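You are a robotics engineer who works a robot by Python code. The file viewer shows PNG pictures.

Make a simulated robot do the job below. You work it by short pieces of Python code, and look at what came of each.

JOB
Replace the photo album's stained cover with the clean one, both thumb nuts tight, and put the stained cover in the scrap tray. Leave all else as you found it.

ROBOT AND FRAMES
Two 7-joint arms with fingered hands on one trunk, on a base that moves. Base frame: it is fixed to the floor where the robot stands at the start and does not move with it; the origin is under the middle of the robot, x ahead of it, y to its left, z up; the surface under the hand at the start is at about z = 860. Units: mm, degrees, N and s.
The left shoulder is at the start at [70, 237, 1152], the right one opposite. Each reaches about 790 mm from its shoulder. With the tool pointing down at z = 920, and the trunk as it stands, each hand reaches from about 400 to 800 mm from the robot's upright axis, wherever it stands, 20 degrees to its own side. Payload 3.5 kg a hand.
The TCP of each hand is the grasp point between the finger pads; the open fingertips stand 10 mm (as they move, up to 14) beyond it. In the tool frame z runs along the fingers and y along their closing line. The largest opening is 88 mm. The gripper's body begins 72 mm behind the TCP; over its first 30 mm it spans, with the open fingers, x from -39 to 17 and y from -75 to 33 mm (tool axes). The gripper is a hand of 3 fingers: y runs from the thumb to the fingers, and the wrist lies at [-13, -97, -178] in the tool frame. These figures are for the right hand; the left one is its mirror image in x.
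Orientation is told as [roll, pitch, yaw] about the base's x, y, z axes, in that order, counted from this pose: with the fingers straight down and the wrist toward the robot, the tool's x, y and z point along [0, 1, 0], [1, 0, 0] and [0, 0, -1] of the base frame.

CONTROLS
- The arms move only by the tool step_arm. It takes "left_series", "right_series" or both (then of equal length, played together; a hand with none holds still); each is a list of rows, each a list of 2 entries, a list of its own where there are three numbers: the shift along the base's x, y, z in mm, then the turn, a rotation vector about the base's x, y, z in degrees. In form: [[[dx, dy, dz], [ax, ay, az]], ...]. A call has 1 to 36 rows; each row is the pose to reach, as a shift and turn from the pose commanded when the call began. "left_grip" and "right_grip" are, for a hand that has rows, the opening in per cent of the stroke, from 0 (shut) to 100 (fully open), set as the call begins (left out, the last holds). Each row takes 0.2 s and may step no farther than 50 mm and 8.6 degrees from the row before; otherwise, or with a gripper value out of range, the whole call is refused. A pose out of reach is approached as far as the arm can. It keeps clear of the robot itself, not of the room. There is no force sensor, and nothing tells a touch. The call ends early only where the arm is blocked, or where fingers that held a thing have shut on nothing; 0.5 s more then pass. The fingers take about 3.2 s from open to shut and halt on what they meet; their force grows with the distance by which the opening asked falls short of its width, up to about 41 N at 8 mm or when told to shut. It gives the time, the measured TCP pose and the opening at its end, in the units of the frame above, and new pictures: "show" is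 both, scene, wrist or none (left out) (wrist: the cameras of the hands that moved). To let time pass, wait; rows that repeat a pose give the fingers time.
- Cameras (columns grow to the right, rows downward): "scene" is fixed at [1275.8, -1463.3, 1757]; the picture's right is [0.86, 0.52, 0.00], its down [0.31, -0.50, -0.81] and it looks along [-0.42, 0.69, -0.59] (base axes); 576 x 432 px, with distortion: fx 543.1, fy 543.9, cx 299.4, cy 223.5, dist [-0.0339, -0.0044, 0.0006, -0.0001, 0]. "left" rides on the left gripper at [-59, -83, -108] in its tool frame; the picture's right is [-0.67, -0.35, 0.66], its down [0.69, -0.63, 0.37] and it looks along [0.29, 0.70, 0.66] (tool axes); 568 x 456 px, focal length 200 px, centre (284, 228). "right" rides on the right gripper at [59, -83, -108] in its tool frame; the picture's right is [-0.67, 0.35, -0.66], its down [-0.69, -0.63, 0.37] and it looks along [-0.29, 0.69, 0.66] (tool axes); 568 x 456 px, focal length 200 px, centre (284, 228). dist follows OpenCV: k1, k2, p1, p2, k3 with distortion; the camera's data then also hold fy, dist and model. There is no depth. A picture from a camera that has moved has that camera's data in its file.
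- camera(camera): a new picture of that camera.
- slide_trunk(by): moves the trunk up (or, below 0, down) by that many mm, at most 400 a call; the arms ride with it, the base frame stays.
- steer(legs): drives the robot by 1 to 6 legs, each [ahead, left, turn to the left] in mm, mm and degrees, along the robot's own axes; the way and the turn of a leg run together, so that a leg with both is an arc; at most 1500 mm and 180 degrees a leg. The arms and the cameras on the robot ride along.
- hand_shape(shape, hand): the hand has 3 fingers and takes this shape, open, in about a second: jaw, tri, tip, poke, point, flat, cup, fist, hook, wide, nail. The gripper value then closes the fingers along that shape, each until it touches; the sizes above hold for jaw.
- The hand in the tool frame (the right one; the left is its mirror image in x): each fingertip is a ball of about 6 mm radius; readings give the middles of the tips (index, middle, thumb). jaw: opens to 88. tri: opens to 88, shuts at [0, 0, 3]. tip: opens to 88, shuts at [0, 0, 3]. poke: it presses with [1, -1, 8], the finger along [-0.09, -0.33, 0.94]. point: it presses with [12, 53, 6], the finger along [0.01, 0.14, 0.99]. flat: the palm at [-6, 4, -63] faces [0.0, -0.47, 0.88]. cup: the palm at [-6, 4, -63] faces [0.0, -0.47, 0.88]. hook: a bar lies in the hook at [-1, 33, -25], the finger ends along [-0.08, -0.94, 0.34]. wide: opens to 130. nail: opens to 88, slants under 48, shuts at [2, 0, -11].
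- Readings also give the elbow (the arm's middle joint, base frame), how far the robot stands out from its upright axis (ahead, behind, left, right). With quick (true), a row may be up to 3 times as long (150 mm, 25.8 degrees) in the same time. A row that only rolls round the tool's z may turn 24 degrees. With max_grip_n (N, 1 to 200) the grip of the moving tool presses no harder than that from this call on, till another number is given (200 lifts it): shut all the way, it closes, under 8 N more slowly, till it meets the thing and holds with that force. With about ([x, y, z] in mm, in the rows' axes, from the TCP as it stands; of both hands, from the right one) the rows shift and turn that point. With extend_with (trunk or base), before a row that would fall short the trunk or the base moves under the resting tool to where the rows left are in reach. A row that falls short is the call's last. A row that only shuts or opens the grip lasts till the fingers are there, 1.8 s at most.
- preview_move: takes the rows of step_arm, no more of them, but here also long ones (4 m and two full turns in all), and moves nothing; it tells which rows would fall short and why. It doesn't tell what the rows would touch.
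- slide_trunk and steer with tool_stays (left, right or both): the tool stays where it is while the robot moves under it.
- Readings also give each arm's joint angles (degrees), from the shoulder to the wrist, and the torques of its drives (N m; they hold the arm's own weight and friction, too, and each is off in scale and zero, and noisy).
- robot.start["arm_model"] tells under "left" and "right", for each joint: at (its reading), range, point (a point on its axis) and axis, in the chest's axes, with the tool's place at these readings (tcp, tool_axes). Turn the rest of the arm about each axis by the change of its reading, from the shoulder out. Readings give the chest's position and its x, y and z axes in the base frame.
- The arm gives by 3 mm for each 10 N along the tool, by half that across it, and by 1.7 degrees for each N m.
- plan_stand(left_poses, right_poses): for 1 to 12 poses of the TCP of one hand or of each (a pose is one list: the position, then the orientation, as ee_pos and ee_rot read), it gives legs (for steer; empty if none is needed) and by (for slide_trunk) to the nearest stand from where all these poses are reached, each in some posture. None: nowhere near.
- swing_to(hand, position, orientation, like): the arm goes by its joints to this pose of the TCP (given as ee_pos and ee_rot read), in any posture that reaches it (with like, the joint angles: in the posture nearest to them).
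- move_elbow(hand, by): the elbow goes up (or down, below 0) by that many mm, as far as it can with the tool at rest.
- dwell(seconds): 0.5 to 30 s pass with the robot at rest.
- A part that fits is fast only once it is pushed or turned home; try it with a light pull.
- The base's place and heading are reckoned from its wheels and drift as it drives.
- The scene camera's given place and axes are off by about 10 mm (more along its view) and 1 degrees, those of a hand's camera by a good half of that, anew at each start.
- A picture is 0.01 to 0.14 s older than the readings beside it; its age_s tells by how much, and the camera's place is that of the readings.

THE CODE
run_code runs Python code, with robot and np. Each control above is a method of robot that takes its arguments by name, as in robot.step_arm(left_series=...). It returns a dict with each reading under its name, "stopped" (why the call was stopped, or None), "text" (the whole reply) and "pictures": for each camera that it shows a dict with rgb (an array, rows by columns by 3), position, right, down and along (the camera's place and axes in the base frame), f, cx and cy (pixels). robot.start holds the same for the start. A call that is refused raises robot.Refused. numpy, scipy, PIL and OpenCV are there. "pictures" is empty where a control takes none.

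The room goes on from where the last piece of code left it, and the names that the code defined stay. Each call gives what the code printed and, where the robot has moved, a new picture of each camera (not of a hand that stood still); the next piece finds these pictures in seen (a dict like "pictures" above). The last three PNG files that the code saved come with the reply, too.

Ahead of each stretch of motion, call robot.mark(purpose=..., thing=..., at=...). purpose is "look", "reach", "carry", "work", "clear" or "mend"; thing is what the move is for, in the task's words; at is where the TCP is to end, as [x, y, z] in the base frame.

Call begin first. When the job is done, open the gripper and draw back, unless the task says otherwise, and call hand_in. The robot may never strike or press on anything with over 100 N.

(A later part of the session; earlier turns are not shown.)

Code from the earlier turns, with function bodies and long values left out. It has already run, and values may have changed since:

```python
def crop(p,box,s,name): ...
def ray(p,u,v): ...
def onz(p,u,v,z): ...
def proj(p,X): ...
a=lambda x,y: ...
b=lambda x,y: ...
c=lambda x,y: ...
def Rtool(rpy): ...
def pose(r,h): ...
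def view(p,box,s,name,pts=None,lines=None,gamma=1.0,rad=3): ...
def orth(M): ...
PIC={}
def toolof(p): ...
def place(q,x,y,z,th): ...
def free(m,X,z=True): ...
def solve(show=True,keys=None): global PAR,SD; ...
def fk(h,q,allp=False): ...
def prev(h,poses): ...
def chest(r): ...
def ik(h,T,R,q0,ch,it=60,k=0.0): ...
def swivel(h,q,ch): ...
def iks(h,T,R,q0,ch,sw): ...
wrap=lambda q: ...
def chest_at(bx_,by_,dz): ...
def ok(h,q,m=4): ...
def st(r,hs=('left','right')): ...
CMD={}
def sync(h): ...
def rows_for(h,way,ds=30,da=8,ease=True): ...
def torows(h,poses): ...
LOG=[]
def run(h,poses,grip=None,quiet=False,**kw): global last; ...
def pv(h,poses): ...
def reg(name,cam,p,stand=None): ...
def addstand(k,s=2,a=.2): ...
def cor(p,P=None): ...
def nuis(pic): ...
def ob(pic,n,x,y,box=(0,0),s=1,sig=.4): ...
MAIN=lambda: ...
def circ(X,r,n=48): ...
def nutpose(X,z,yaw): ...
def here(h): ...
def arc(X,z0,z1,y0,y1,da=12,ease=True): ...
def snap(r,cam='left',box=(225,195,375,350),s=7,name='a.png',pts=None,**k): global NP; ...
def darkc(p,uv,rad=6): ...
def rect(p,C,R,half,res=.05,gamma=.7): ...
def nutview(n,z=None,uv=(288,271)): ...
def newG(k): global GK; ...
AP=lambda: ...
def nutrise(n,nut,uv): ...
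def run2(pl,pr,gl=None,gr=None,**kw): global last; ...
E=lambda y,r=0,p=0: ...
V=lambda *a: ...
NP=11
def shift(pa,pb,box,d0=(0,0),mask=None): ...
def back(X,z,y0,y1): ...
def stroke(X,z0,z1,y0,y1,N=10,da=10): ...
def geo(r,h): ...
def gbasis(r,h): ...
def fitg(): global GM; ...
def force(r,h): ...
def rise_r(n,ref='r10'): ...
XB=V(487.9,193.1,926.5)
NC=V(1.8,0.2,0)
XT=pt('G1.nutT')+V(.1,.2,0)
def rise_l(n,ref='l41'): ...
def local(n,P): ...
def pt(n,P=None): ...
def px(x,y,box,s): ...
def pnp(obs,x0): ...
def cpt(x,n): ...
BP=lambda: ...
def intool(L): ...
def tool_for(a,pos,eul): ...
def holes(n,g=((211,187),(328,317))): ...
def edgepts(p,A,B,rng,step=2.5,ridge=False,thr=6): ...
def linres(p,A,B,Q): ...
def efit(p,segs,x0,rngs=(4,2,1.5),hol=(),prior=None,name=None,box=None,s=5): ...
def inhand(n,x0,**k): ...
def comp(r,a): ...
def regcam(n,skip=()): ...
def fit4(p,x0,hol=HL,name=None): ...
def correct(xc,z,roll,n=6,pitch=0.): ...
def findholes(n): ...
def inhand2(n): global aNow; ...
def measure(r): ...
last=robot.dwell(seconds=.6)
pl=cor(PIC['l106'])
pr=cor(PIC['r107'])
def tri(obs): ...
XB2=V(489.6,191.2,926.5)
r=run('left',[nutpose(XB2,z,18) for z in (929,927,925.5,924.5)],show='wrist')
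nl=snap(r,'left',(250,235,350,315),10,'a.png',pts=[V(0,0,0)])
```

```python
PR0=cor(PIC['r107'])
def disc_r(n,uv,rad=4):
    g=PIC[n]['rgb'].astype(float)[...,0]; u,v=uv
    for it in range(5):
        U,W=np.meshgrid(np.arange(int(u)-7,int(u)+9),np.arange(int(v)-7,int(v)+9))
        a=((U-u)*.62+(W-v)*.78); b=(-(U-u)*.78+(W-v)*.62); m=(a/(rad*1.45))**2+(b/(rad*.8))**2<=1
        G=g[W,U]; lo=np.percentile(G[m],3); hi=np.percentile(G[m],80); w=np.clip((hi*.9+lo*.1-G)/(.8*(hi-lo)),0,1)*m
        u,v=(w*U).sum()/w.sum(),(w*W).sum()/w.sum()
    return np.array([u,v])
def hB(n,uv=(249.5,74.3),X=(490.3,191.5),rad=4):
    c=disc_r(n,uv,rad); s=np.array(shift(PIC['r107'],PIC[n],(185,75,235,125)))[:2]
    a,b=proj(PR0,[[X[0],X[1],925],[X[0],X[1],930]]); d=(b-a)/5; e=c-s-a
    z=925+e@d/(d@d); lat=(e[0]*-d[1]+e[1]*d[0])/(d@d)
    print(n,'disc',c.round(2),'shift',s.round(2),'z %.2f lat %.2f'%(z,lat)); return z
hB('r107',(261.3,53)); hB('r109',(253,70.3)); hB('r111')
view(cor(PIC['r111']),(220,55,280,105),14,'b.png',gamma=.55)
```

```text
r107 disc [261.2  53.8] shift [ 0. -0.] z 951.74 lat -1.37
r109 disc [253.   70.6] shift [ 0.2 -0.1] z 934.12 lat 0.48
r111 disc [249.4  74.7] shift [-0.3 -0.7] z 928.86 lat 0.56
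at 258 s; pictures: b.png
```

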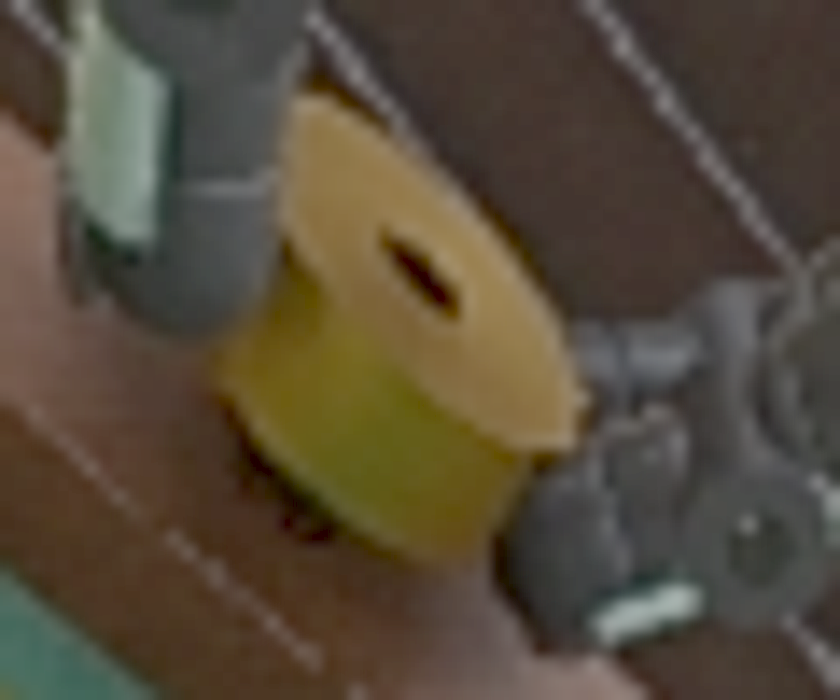

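```python
XB3=V(489.1,191.3,926.5)
robot.mark(purpose='work',thing='near thumb nut',at=list(nutpose(XB3,924,-152)[0]))
NC0=NC.copy(); NC=V(2.2,-.3,0)
print(nutpose(XB3,924.3,18)[0],CMD['left'][0])
r=run('left',arc(XB3,924.2,923.6,18,-152,da=10),show='wrist')
NC=NC0.copy()
force(r,'left')
nl=snap(r,'left',(250,235,350,315),10,'a.png',pts=[V(0,0,0)])
nutview(nl,r['left_ee_pos'][2]+3.8)
nr=snap(robot.camera(camera='right'),'right',(210,30,300,110),10,'b.png',pts=[V(0,0,0)],gamma=.7)
hB(nr)
```

```text
[490.1 189.3 924.3] [490.  189.4 924.5]
t 262.1 stopped None base [64.7, 55.8, 0.1] chest [79.0, 58.9, 1148.7]
left [487.5, 196.2, 926.0] [0.0, 0.0, -151.8] gap 20.1 q [76.5, 51.7, -65.2, 93.0, 156.3, -112.8, -58.4] el [393.9, 452.7, 1116.2] 
   tips [[-6.1, 14.2, 3.2], [9.3, 15.7, 3.3], [-1.3, -17.0, 1.7]] tq [14.97, 1.27, 7.07, 0.4, 0.37, 1.5, -0.34]
   cmd [487.8 193.1 923.6] err [-0.3  3.1  2.4]
F on hand [-5.2  9.8  2.4] tool [-11.1  -0.1  -2.4] Mz 0.04
pic l112 (250, 235, 350, 315) 10
l112 px [284.4 271.7] world [488.3 194.  929.8] tool [ 2.  -0.8 -4.8] tcp [486.7 195.3 925. ]
pic r113 (210, 30, 300, 110) 10
r113 disc [248.7  75.5] shift [-1.  0.] z 928.80 lat 0.54
at 262 s; pictures: scene, right, left, a.png, b.png
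```

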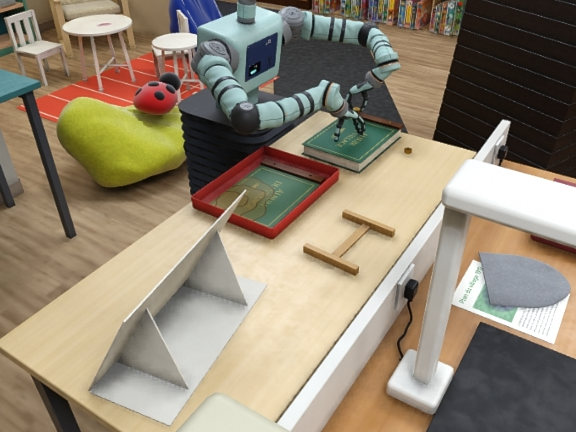

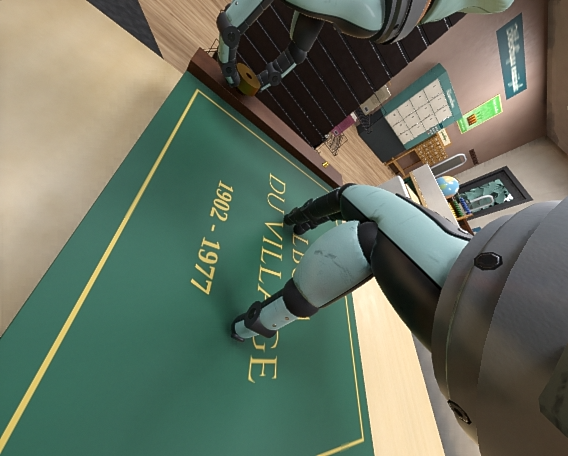

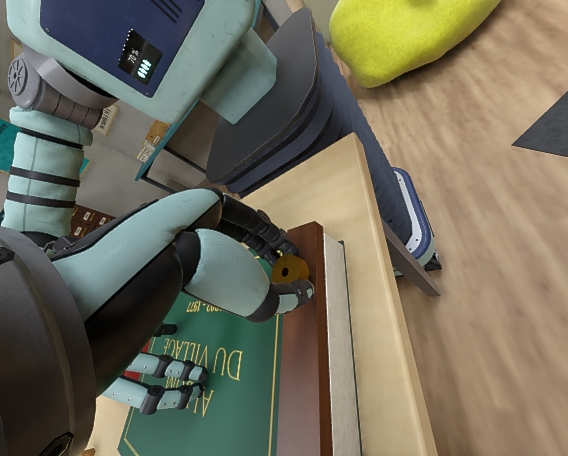

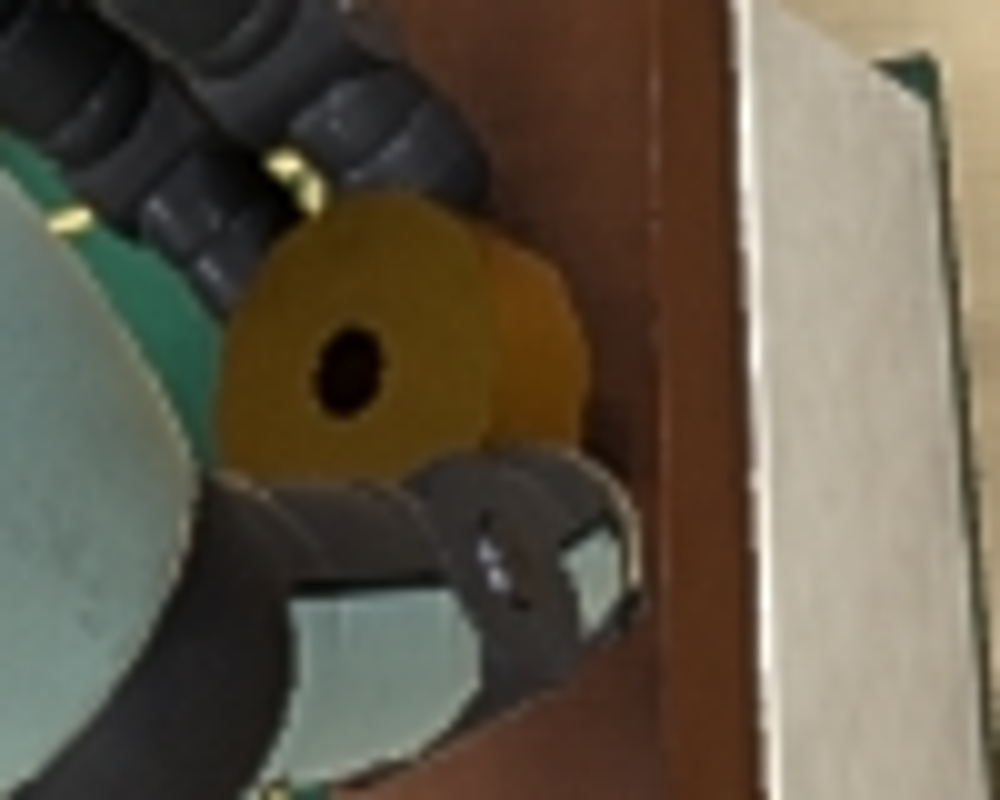

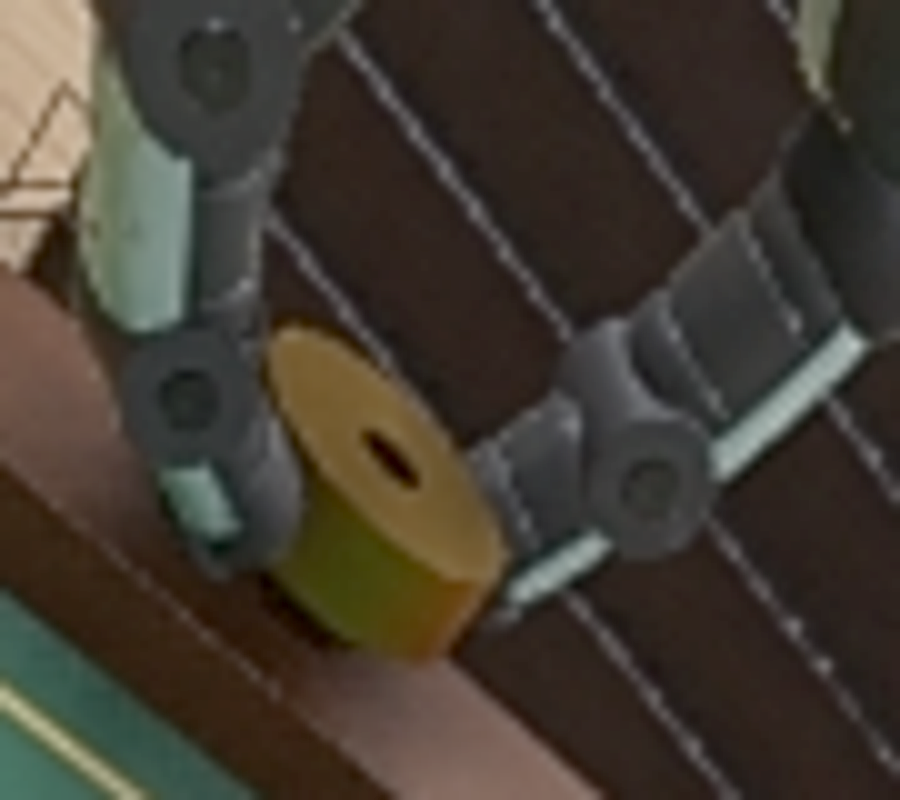

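```python
import io,contextlib
for i,(h,c,rr) in enumerate(LOG):
    if h!='left': continue
    p=np.array(rr['left_ee_pos']); 
    if p[2]<950 and min(np.linalg.norm(p[:2]-XB[:2]),np.linalg.norm(p[:2]-XT[:2]))<8:
        s=io.StringIO()
        with contextlib.redirect_stdout(s): force(rr,'left')
        print(i,round(rr['time'],0) if 'time' in rr else '',c[0],'yaw',rr['left_ee_rot'][2],'err',p-c[0],[v for k,v in rr.items() if 'left' in k and ('gap' in k or 'open' in k or 'grip' in k)],s.getvalue().strip())
```

```text
6  [486.6 195.3 946. ] yaw -145.1 err [-0.4  0.  -0.2] [39.7] F on hand [-0.3  0.4 -0.1] tool [-0.5  0.   0.1] Mz 0.02
9  [487.1 193.4 923.8] yaw -139.9 err [-0.5  0.3  0.1] [39.7] F on hand [-0.4  0.5  0.9] tool [-0.7 -0.1 -0.9] Mz 0.06
10  [487.5 195.1 923.8] yaw -139.9 err [ 0.1  1.3 -1. ] [26.2] F on hand [-0.6 -0.1 -0.8] tool [-0.3  0.5  0.8] Mz 0.03
11  [488.2 191.9 924.7] yaw 5.2 err [0.6 1.5 0.7] [22.2] F on hand [-1.5 -2.3 -2.5] tool [-2.2 -1.7  2.5] Mz -0.03
12  [487.5 195.1 924. ] yaw -140.2 err [-0.8  0.6  0.6] [36.2] F on hand [-0.9  0.6  0.6] tool [-1.   0.3 -0.6] Mz -0.02
13  [488.4 191.9 925.5] yaw 10.0 err [0.  1.2 0.5] [21.0] F on hand [-3.6 -1.9 -2.2] tool [-1.2 -3.9  2.2] Mz 0.02
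14  [487.  194.4 924.4] yaw -140.0 err [1.  2.1 0.7] [36.1] F on hand [-0.1  0.5  0.9] tool [-0.4 -0.3 -0.9] Mz -0.02
15  [488.3 191.8 926.3] yaw 10.1 err [0.1 0.8 0.3] [21.9] F on hand [-2.6 -3.6 -3.8] tool [-3.1 -3.2  3.8] Mz 0.02
16  [486.9 194.6 924.8] yaw -140.1 err [0.3 1.2 0.4] [36.5] F on hand [-0.7  0.7  0.6] tool [-1.   0.1 -0.6] Mz -0.02
17  [488.  191.3 926.7] yaw 10.0 err [-0.4  0.4  0.1] [20.6] F on hand [-1.5 -1.1 -2.9] tool [-0.8 -1.7  2.9] Mz 0.1
18  [486.9 194.6 925.2] yaw -140.1 err [0.6 1.8 0.1] [35.6] F on hand [-0.2  0.4 -0.3] tool [-0.4 -0.1  0.3] Mz 0.06
19  [488.  191.3 927.1] yaw 10.1 err [-0.1  0.5 -1.2] [21.9] F on hand [-2.8 -2.6 -4. ] tool [-2.1 -3.3  4. ] Mz 0.01
20  [486.9 194.6 925.7] yaw -140.1 err [-0.7  0.4  0.4] [37.1] F on hand [-0.3  0.6  0.1] tool [-0.6 -0.2 -0.1] Mz 0.02
21  [488.  191.3 927.6] yaw 10.2 err [-0.5  1.4 -0.8] [20.9] F on hand [-4.1 -1.7 -2.9] tool [-1.  -4.3  2.9] Mz 0.01
22  [487.2 194.8 926.1] yaw -152.2 err [ 0.4  1.5 -0.1] [36.3] F on hand [-0.4  0.5  0.6] tool [-0.7  0.1 -0.6] Mz -0.02
23  [488.3 191.3 928.2] yaw 18.0 err [ 0.2  0.9 -0.3] [19.4] F on hand [-0.9 -4.1 -2.8] tool [-3.6 -2.1  2.8] Mz 0.11
24  [487.2 194.8 926.6] yaw -152.1 err [0.1 1.5 0.3] [34.4] F on hand [0.2 0.3 0.6] tool [-0.2 -0.3 -0.6] Mz 0.04
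25  [488.3 191.3 928.7] yaw 17.8 err [0.6 0.4 0.1] [18.3] F on hand [ 0.1 -2.8 -2.9] tool [-2.7 -0.8  2.9] Mz 0.0
26  [487.2 194.8 927. ] yaw -151.9 err [1.1 0.8 0.5] [34.8] F on hand [-0.1  0.4  1. ] tool [-0.4 -0.1 -1. ] Mz 0.02
27  [488.3 191.3 929.1] yaw 18.1 err [0.4 1.6 0.7] [20.1] F on hand [ 0.5 -0.2 -0.9] tool [-0.4  0.4  0.9] Mz 0.1
32  [622.3 188.1 943. ] yaw -127.2 err [0.2 0.7 0.8] [38.5] F on hand [0.3 0.4 1.3] tool [-0.  -0.5 -1.3] Mz 0.04
33  [622.4 188.3 923.4] yaw -127.0 err [-0.1  0.8  1.3] [34.9] F on hand [-0.8  1.1  2. ] tool [-1.2 -0.4 -2. ] Mz -0.01
34  [621.9 187.3 923.5] yaw -91.9 err [-0.3 -0.3 -0.3] [18.6] F on hand [-2.3 -1.  -1.6] tool [-2.3  1.1  1.6] Mz 0.08
35  [624.6 185.5 924. ] yaw 37.8 err [0.4 0.8 0.8] [20.1] F on hand [ 1.6 -1.7 -0.7] tool [-2.3  0.2  0.7] Mz 0.02
36  [622.4 188.3 923.9] yaw -126.9 err [-0.6  2.2  0.9] [34.3] F on hand [0.1 0.7 1.3] tool [-0.3 -0.6 -1.3] Mz 0.04
37  [624.6 185.5 924.6] yaw 37.9 err [-0.5  1.6  0. ] [20.6] F on hand [ 1.7 -0.2 -1.3] tool [-1.2  1.3  1.3] Mz 0.07
38  [622.4 188.3 924.3] yaw -127.1 err [-0.1 -0.1  0.5] [35.9] F on hand [-0.1  0.3  0.5] tool [-0.3 -0.2 -0.5] Mz -0.02
39  [624.6 185.5 925. ] yaw 37.8 err [-0.5  2.7 -0.1] [20.2] F on hand [ 1.1 -0.9 -1.3] tool [-1.4  0.3  1.3] Mz 0.03
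40  [622.4 188.3 924.8] yaw -126.9 err [0.4 2.  1.1] [35.3] F on hand [-0.2  0.4  0.8] tool [-0.4 -0.3 -0.8] Mz -0.04
41  [624.6 185.5 925.5] yaw 38.2 err [-0.2  0.5 -0.3] [19.8] F on hand [ 1.2 -0.7  0.7] tool [-1.3  0.5 -0.7] Mz 0.02
42  [622.4 188.3 925.2] yaw -127.1 err [0.9 1.8 0.5] [33.9] F on hand [-0.3  0.6  1.2] tool [-0.6 -0.3 -1.2] Mz -0.0
43  [624.6 185.5 927.3] yaw 37.9 err [ 0.6  1.  -0.1] [19.1] F on hand [ 0.7 -1.7 -3.6] tool [-1.7 -0.5  3.6] Mz 0.1
44  [622.4 188.3 925.7] yaw -127.4 err [0.6 2.1 1.5] [36.1] F on hand [-0.8  0.8  1.1] tool [-1.1 -0.1 -1.1] Mz -0.02
45  [624.6 185.5 927.8] yaw 37.9 err [ 0.4 -0.1 -0.8] [19.8] F on hand [-0.6 -2.2 -2.1] tool [-1.4 -1.8  2.1] Mz 0.01
46  [622.4 188.3 926.2] yaw -126.8 err [0.7 1.4 1.4] [36.6] F on hand [-0.8  0.4  0.8] tool [-0.8  0.2 -0.8] Mz -0.01
47  [624.6 185.5 928.3] yaw 37.9 err [ 0.3  0.1 -0.5] [22.5] F on hand [ 0.1 -2.1 -2. ] tool [-1.7 -1.2  2. ] Mz -0.01
48  [622.4 188.3 926.6] yaw -127.1 err [0.2 1.  1.8] [36.3] F on hand [-0.7  0.7  1.3] tool [-1.  -0.1 -1.3] Mz -0.05
49  [624.6 185.5 928.7] yaw 37.9 err [-0.2  1.5  0.5] [19.5] F on hand [ 2.5 -2.  -2.2] tool [-3.1  0.8  2.2] Mz -0.0
50  [622.4 188.3 927.1] yaw -126.9 err [0.2 0.5 1.4] [36.0] F on hand [-0.5  0.5  1.4] tool [-0.7 -0.1 -1.4] Mz -0.02
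51  [624.6 185.5 929.2] yaw 38.1 err [-0.5  1.1 -0.4] [19.5] F on hand [ 0.9 -1.6 -0.3] tool [-1.8 -0.3  0.3] Mz 0.13
52  [624.6 185.5 941.2] yaw 37.9 err [-0.8  1.9  1. ] [19.1] F on hand [ 0.2 -0.3 -0.1] tool [-0.4 -0.1  0.1] Mz -0.01
80  [488.3 191.3 946. ] yaw 17.8 err [ 0.  -1.1  1.6] [20.3] F on hand [ 0.3 -0.1 -0.6] tool [-0.2  0.3  0.6] Mz 0.04
81  [490.  189.4 931. ] yaw 17.7 err [ 0.4 -1.   1.9] [20.3] F on hand [-0.3  0.1  0.1] tool [ 0.2 -0.2 -0.1] Mz 0.06
82  [490.  189.4 924.5] yaw 17.7 err [ 0.2 -0.4  2. ] [19.8] F on hand [1.3 1.5 2.1] tool [ 1.   1.7 -2.1] Mz 0.06
83  [487.8 193.1 923.6] yaw -151.8 err [-0.3  3.1  2.4] [20.1] F on hand [-5.2  9.8  2.4] tool [-11.1  -0.1  -2.4] Mz 0.04
at 262 s; pictures: none, as the robot has not moved
```

```python
for i in range(78,84):
    rr=LOG[i][2]; print(i,rr['right_ee_pos'],rr['right_ee_rot'],[v for k,v in rr.items() if 'chest' in k][:1]); force(rr,'right')
print([ (i,LOG[i][2]['left_joints'] if 'left_joints' in LOG[i][2] else None) for i in (25,26,27,82,83)])
print([k for k in last.keys()])
view(cor(PIC['l112']),(200,110,460,456),4,'a.png',pts=AP())
view(cor(PIC['l110']),(240,70,500,456),3,'b.png',pts=AP())
print([n for n in PIC if n.startswith('s')][-5:])
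```

```text
78 [544.7, 23.2, 908.3] [-0.2, -1.3, 64.8] [[80.2, 57.1, 1148.1]]
F on hand [-0.3 -1.6 12.3] tool [ -0.5  -1.3 -12.4] Mz -0.11
79 [543.1, 24.8, 909.1] [-0.2, -1.3, 64.7] [[80.3, 57.0, 1148.1]]
F on hand [-0.3 -2.2 12.3] tool [ -0.7  -1.8 -12.4] Mz -0.06
80 [544.4, 24.5, 909.5] [-0.1, -1.2, 64.8] [[78.5, 57.8, 1148.8]]
F on hand [-0.7 -2.1 12.3] tool [ -0.3  -1.9 -12.3] Mz -0.06
81 [544.5, 25.0, 909.3] [-0.1, -1.1, 64.9] [[78.7, 58.1, 1148.8]]
F on hand [-1.  -1.4 12. ] tool [  0.3  -1.4 -12. ] Mz -0.14
82 [546.1, 24.6, 908.7] [-0.1, -1.0, 65.0] [[80.0, 57.3, 1148.0]]
F on hand [ 1.1 -0.1 10.7] tool [ -1.1   0.6 -10.7] Mz -0.03
83 [545.9, 25.1, 908.5] [-0.1, -1.2, 64.7] [[79.0, 58.9, 1148.7]]
F on hand [ 2.6 -0.7  9.7] tool [-2.7  0.6 -9.6] Mz -0.09
[(25, None), (26, None), (27, None), (82, None), (83, None)]
['stopped', 'text', 'time_s', 'left_ee_pos', 'left_ee_rot', 'left_finger_gap', 'left_shape', 'left_fingertips', 'left_joint angles', 'left_joint torques', 'left_elbow', 'right_ee_pos', 'right_ee_rot', 'right_finger_gap', 'right_shape', 'right_fingertips', 'right_joint angles', 'right_joint torques', 'right_elbow', "left joints allow a turn about the tool's z of", 'trunk travel left (down, up)', 'robot x, y, heading', 'stands out', 'chest position', 'chest axes', 'pictures']
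['s65', 's66', 's69', 's77', 's79']
at 262 s; pictures: a.png, b.png
```

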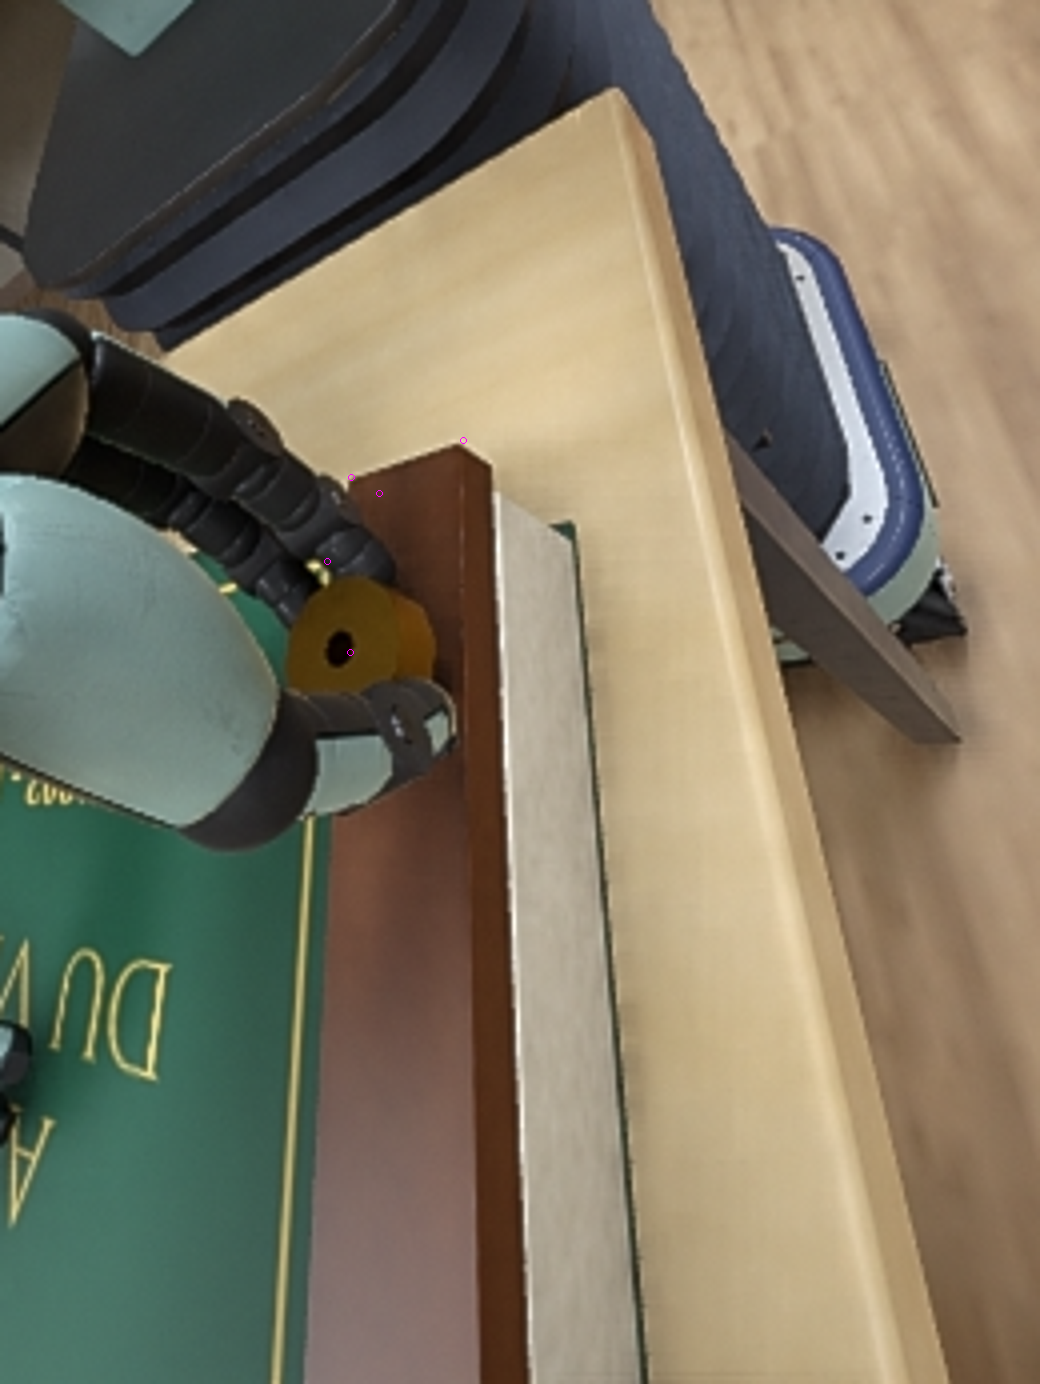

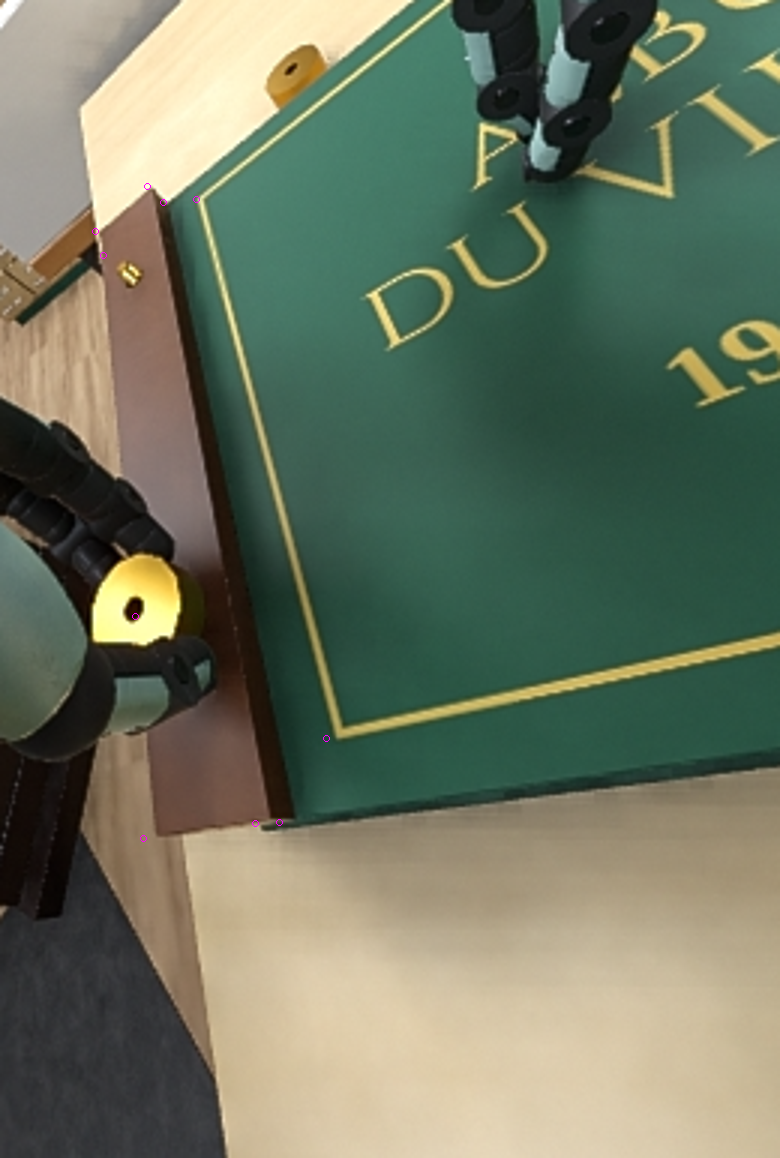

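```python
NC=V(2.8,0,0); XB3=V(488.7,192.7,926.5)
print(nutpose(XB3,923.5,-152)[0],nutpose(XB3,923.5,18)[0])
r=run('left',[nutpose(XB3+V(-.3,.6,0),924.2,-152)]+arc(XB3,924.2,924.2,-152,16,da=19),grip=42,show='wrist')
force(r,'left')
nl=snap(r,'left',(250,235,350,315),10,'a.png',pts=[V(0,0,0)])
nutview(nl,929.8)
nr=snap(robot.camera(camera='right'),'right',(210,30,300,110),10,'b.png',pts=[V(0,0,0)],gamma=.7)
hB(nr)
```

```text
[487.4 195.2 923.5] [489.6 190.  923.5]
t 267.6 stopped None base [64.7, 55.8, 0.1] chest [80.3, 56.6, 1146.9]
left [490.7, 188.0, 923.9] [0.2, -0.2, 15.8] gap 37.1 q [81.4, 55.7, -76.9, 134.0, 87.7, -120.8, 152.3] el [390.2, 457.9, 1137.9] 
   tips [[-4.9, 24.1, 2.8], [9.0, 24.8, 3.7], [0.2, -25.3, 2.3]] tq [10.6, 3.4, 5.06, 0.52, -0.32, -0.24, 0.01]
   cmd [489.5 190.  924.2] err [ 1.2 -2.  -0.3]
F on hand [-0.  -0.2  0.2] tool [-0.2 -0.1 -0.2] Mz 0.03
pic l114 (250, 235, 350, 315) 10
l114 px [282.2 272.5] world [489.5 191.4 929.8] tool [ 3.2 -0.8 -5.8] tcp [491.2 188.5 924. ]
pic r115 (210, 30, 300, 110) 10
r115 disc [249.4  75.2] shift [-0.1 -0.6] z 928.42 lat 0.50
at 268 s; pictures: scene, left, a.png, b.png
```

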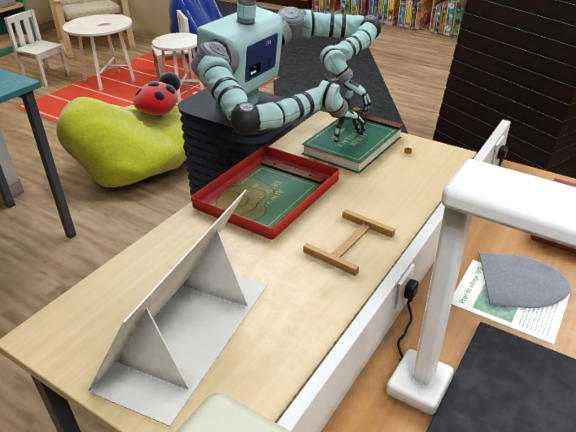

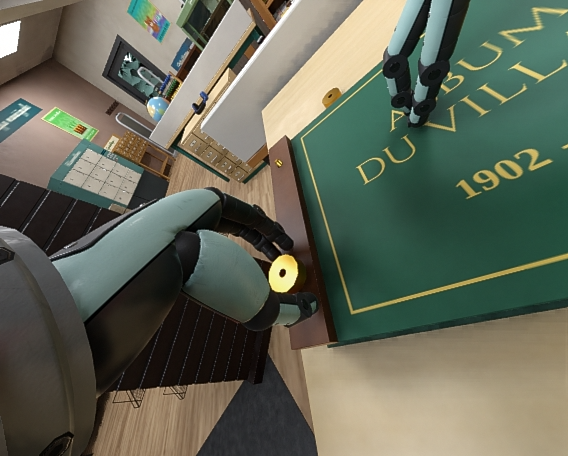

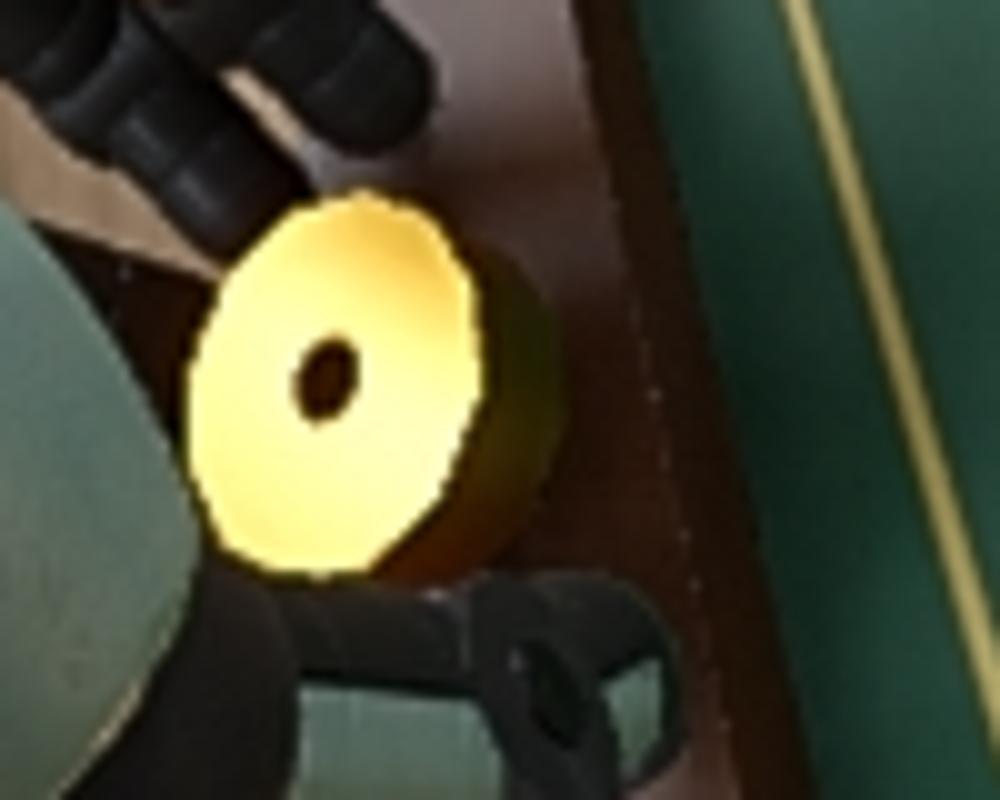

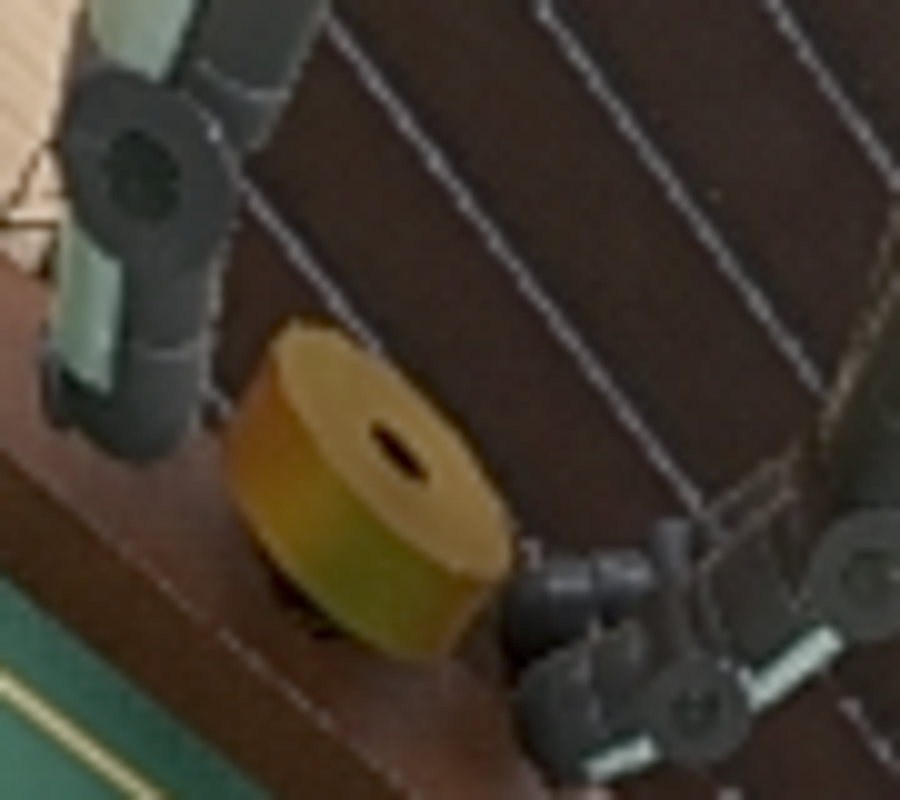

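```python
NC=V(2.3,0,0); XB3=V(488.2,193.1,926.5)
r=stroke(XB3,925.4,924.2,16,-152,N=10,da=10)
force(r,'left')
nl=snap(r,'left',(250,235,350,315),10,'a.png',pts=[V(0,0,0)])
nutview(nl,929.0,(284,272))
nr=snap(robot.camera(camera='right'),'right',(210,30,300,110),10,'b.png',pts=[V(0,0,0)],gamma=.7)
hB(nr)
```

```text
t 274.1 stopped None base [64.7, 55.8, 0.1] chest [79.7, 57.5, 1146.9]
left [487.4, 194.5, 924.7] [0.3, -0.2, -152.3] gap 19.4 q [77.1, 52.0, -65.9, 93.2, 156.6, -112.2, -59.4] el [392.4, 449.9, 1118.5] 
   tips [[-4.2, 14.0, 3.1], [8.7, 14.3, 2.8], [-1.1, -16.4, 2.4]] tq [13.66, 2.48, 6.71, 0.83, 0.51, 0.8, -0.16]
   cmd [487.1 195.1 924.2] err [ 0.3 -0.6  0.5]
F on hand [-1.6  5.   1.3] tool [-5.1 -0.9 -1.4] Mz 0.06
pic l116 (250, 235, 350, 315) 10
l116 px [285.5 271.3] world [489.3 191.9 929. ] tool [ 1.8 -0.2 -3.3] tcp [488.3 193.5 925.7]
pic r117 (210, 30, 300, 110) 10
r117 disc [249.2  75.7] shift [-0.4 -0.2] z 928.44 lat 0.69
at 274 s; pictures: scene, right, left, a.png, b.png
```

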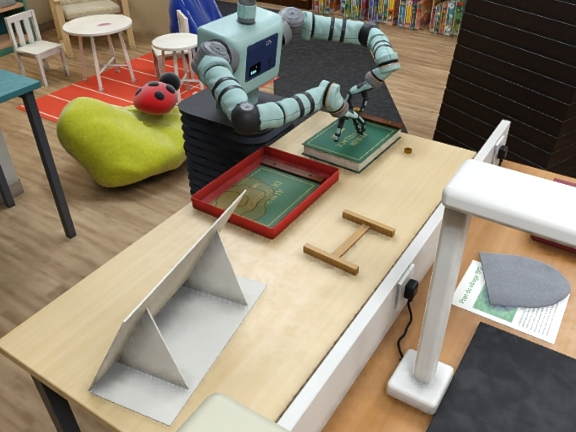

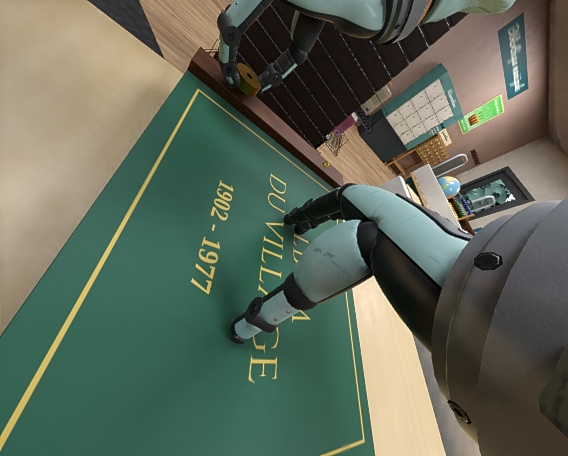

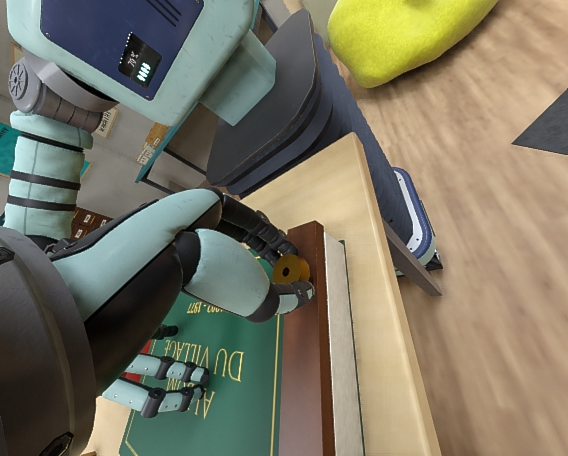

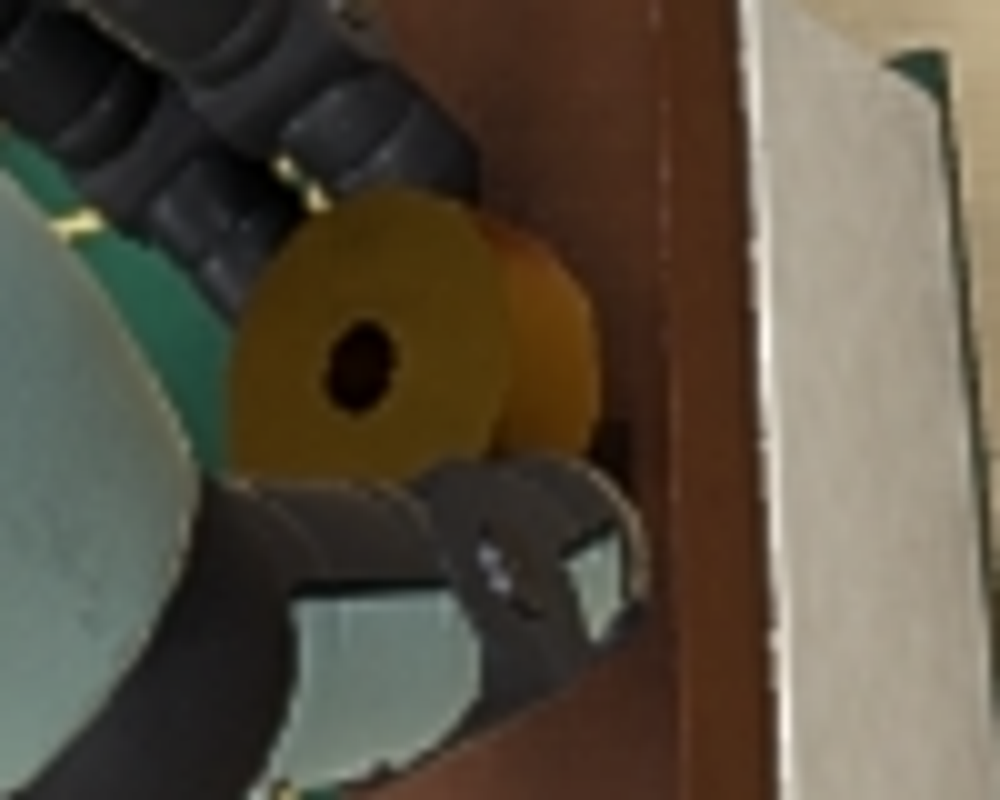

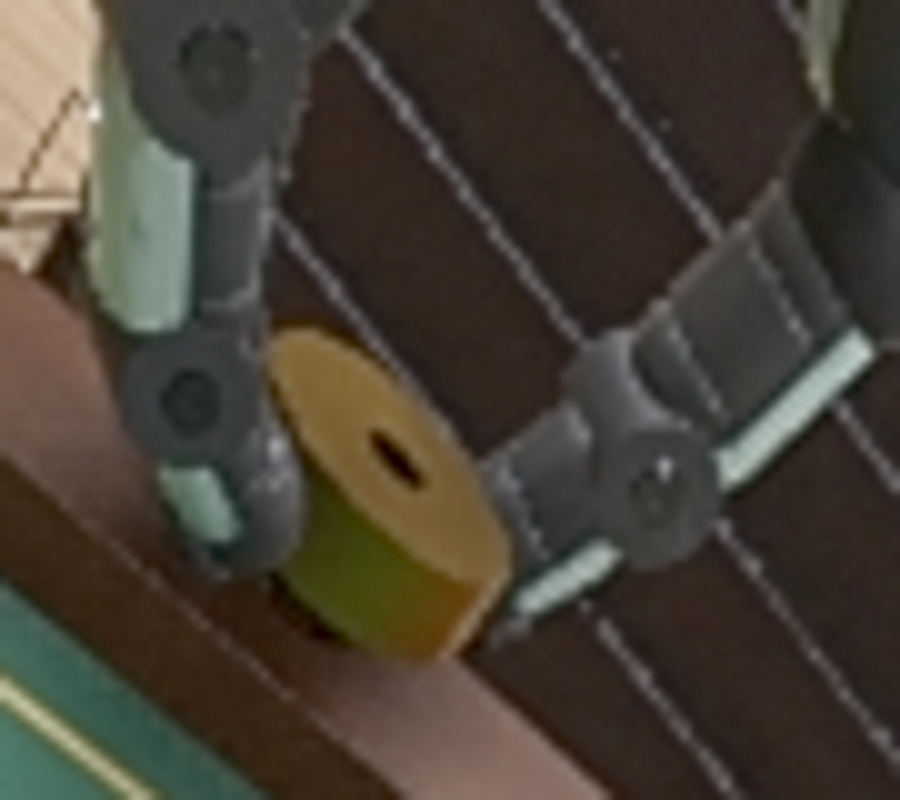

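```python
NC=V(2.6,0,0); XB3=V(488.2,193.3,926.5)
def ok(r,gripped):
    q=r['left_joint angles']; g=r['left_finger_gap']
    good=(not r['stopped']) and q[5]<-60 and r['left_elbow'][2]<1200 and ((15<g<25) if gripped else g>30)
    if not good: print('CHECK',r['stopped'],q,g,r['left_elbow'])
    return good
def rpic():
    global NP; NP+=1; n=f'r{NP}'; reg(n,'right',robot.camera(camera='right')['pictures']['right']); return n
def lpic(r):
    global NP; NP+=1; n=f'l{NP}'; reg(n,'left',r['pictures']['left']); return n
z=925.0; uv=np.array([249.2,75.7])
for k in range(3):
    r=back(XB3,z,-152,16); nutview(lpic(r),z+4,(284,272)); n=rpic(); hB(n,uv); uv=disc_r(n,uv)
    if not ok(r,False): break
    r=stroke(XB3,z,z-1.0,16,-152,N=10,da=11); F=force(r,'left'); nutview(lpic(r),z+3.5,(284,272)); n=rpic(); hB(n,uv); uv=disc_r(n,uv)
    z-=.47
    if not ok(r,True) or np.linalg.norm(F)>10: break
view(cor(PIC[n]),(210,30,300,110),10,'b.png',gamma=.7)
```

```text
l118 px [284.  271.2] world [488.8 191.5 929. ] tool [ 2.1 -0.2 -4.7] tcp [489.5 189.5 924.3]
r119 disc [249.   75.9] shift [-0.2 -0.2] z 928.08 lat 0.47
t 282.4 stopped None base [64.7, 55.8, 0.1] chest [79.9, 57.2, 1147.9]
left [487.4, 196.7, 924.1] [0.2, -0.2, -151.8] gap 19.0 q [77.2, 52.4, -66.6, 93.3, 156.4, -111.3, -59.9] el [391.7, 451.9, 1120.5] 
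   tips [[-6.2, 14.1, 3.7], [9.9, 15.8, 2.5], [-0.9, -15.6, 2.2]] tq [14.2, 2.8, 6.92, 0.3, 0.53, 0.75, -0.12]
   cmd [487.  195.6 924. ] err [0.4 1.1 0.1]
F on hand [-2.1  4.3 -0.1] tool [-4.7 -0.2  0.1] Mz 0.03
l120 px [283.4 271.8] world [489.4 192.1 928.5] tool [ 3.   0.2 -4.1] tcp [488.1 194.8 924.4]
r121 disc [248.3  76.5] shift [-0.8  0.1] z 927.82 lat 0.62
l122 px [284.6 271. ] world [489.  192.7 928.5] tool [ 2.4  0.6 -3.4] tcp [489.1 190.2 925.2]
r123 disc [248.9  76.6] shift [0.2 0. ] z 927.41 lat 0.34
t 290.7 stopped None base [64.7, 55.8, 0.1] chest [79.0, 58.4, 1149.1]
left [487.5, 195.1, 924.5] [0.2, -0.4, -152.0] gap 19.1 q [78.0, 52.4, -68.1, 92.9, 156.7, -110.4, -61.2] el [394.9, 449.7, 1125.0] 
   tips [[-5.2, 14.0, 3.6], [9.3, 15.7, 3.5], [-1.5, -16.8, 1.6]] tq [13.73, 4.59, 6.14, -0.28, 0.1, 0.26, -0.03]
   cmd [487.  195.6 923.5] err [ 0.5 -0.5  1. ]
F on hand [-2.4  1.   0.4] tool [-2.   1.6 -0.4] Mz -0.01
l124 px [284.4 271.8] world [489.1 191.8 928. ] tool [ 2.  -0.8 -4.7] tcp [487.4 193.2 923.3]
r125 disc [248.9  76.6] shift [ 0.1 -0. ] z 927.50 lat 0.41
l126 px [285.  271.3] world [489.  193.  928.1] tool [ 2.1  0.1 -3.5] tcp [489.6 190.9 924.6]
r127 disc [248.2  77.6] shift [-0.4  0.4] z 926.87 lat 0.60
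t 299.2 stopped None base [64.7, 55.8, 0.1] chest [79.9, 58.8, 1147.8]
left [487.3, 196.6, 922.9] [0.3, -0.4, -152.1] gap 20.9 q [78.8, 52.9, -69.3, 93.1, 156.8, -109.2, -62.3] el [393.9, 454.1, 1126.7] 
   tips [[-5.1, 14.0, 2.8], [10.2, 15.7, 2.7], [-0.8, -17.5, 2.3]] tq [13.74, 2.43, 6.12, 0.24, 0.65, 0.86, -0.16]
   cmd [487.  195.6 923.1] err [ 0.3  1.  -0.2]
F on hand [-1.2  5.2  1.5] tool [-5.1 -1.4 -1.6] Mz 0.06
l128 px [283.7 271.9] world [488.9 191.9 927.6] tool [ 2.9  0.  -4.1] tcp [487.5 194.5 923.5]
r129 disc [248.   77.5] shift [-0.7  0.1] z 926.79 lat 0.69
at 299 s; pictures: scene, b.png
```

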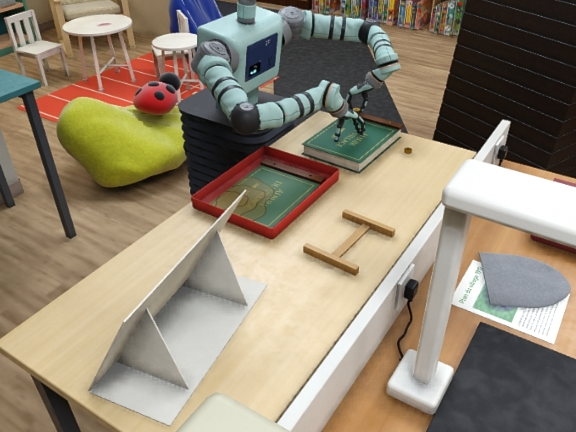

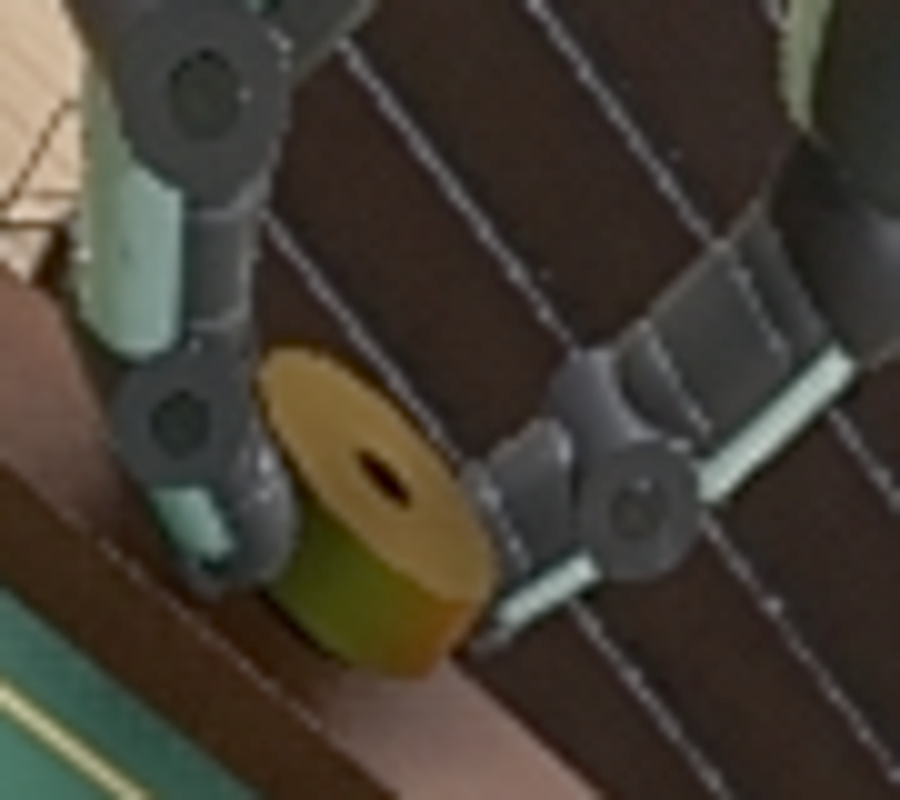

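```python
for k in range(2):
    r=back(XB3,z,-152,16); nutview(lpic(r),z+4,(284,272)); n=rpic(); hB(n,uv); uv=disc_r(n,uv)
    if not ok(r,False): break
    r=stroke(XB3,z,z-0.8,16,-152,N=10,da=11); F=force(r,'left'); nutview(lpic(r),z+3.5,(284,272)); n=rpic(); hB(n,uv); uv=disc_r(n,uv)
    z-=.47
    if not ok(r,True) or np.linalg.norm(F)>10: break
view(cor(PIC[n]),(210,30,300,110),10,'b.png',gamma=.7); print(z)
```

```text
l130 px [284.  272.1] world [488.8 193.5 927.6] tool [ 3.6  0.7 -2.7] tcp [489.1 189.9 924.9]
r131 disc [248.4  77.6] shift [0.  0.1] z 926.56 lat 0.60
t 307.3 stopped None base [64.7, 55.8, 0.1] chest [80.3, 57.7, 1146.7]
left [486.2, 196.5, 922.2] [0.3, 0.0, -151.9] gap 18.5 q [79.6, 53.4, -70.5, 93.5, 156.6, -108.1, -62.9] el [397.1, 452.0, 1130.3] 
   tips [[-5.8, 14.5, 3.5], [9.8, 16.1, 2.6], [-1.0, -16.0, 2.2]] tq [14.06, 2.83, 6.23, 0.06, 0.54, 0.92, -0.15]
   cmd [487.  195.6 922.8] err [-0.8  0.9 -0.6]
F on hand [-2.   5.3  1.3] tool [-5.6 -0.7 -1.3] Mz 0.03
l132 px [283.2 272.6] world [489.2 191.8 927.1] tool [ 3.8  0.2 -3.6] tcp [487.6 195.2 923.5]
r133 disc [248.2  77.8] shift [-0.3  0.1] z 926.47 lat 0.73
l134 px [283.2 271.3] world [489.2 193.3 927.1] tool [ 3.1  0.6 -4.1] tcp [489.5 190.2 923. ]
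r135 disc [247.8  78. ] shift [-0.4  0.1] z 926.06 lat 0.64
t 315.8 stopped None base [64.7, 55.8, 0.1] chest [79.3, 57.3, 1148.5]
left [487.2, 195.2, 922.7] [0.0, 0.0, -152.0] gap 19.5 q [81.0, 53.4, -72.6, 93.2, 157.1, -106.8, -64.3] el [398.6, 449.8, 1136.1] 
   tips [[-4.9, 13.7, 3.1], [9.7, 15.3, 3.5], [-1.2, -17.6, 1.9]] tq [14.06, 3.5, 6.24, 0.25, 0.38, 0.47, -0.06]
   cmd [487.  195.6 922.3] err [ 0.2 -0.4  0.4]
F on hand [-1.3  2.5  0.5] tool [-2.8  0.  -0.5] Mz 0.02
l136 px [285.  271.2] world [487.9 191.9 926.6] tool [ 2.  -0.  -3.7] tcp [486.9 193.7 922.9]
r137 disc [247.6  78.5] shift [-0.4  0.3] z 925.81 lat 0.58
922.6499999999999
at 316 s; pictures: scene, b.png
```

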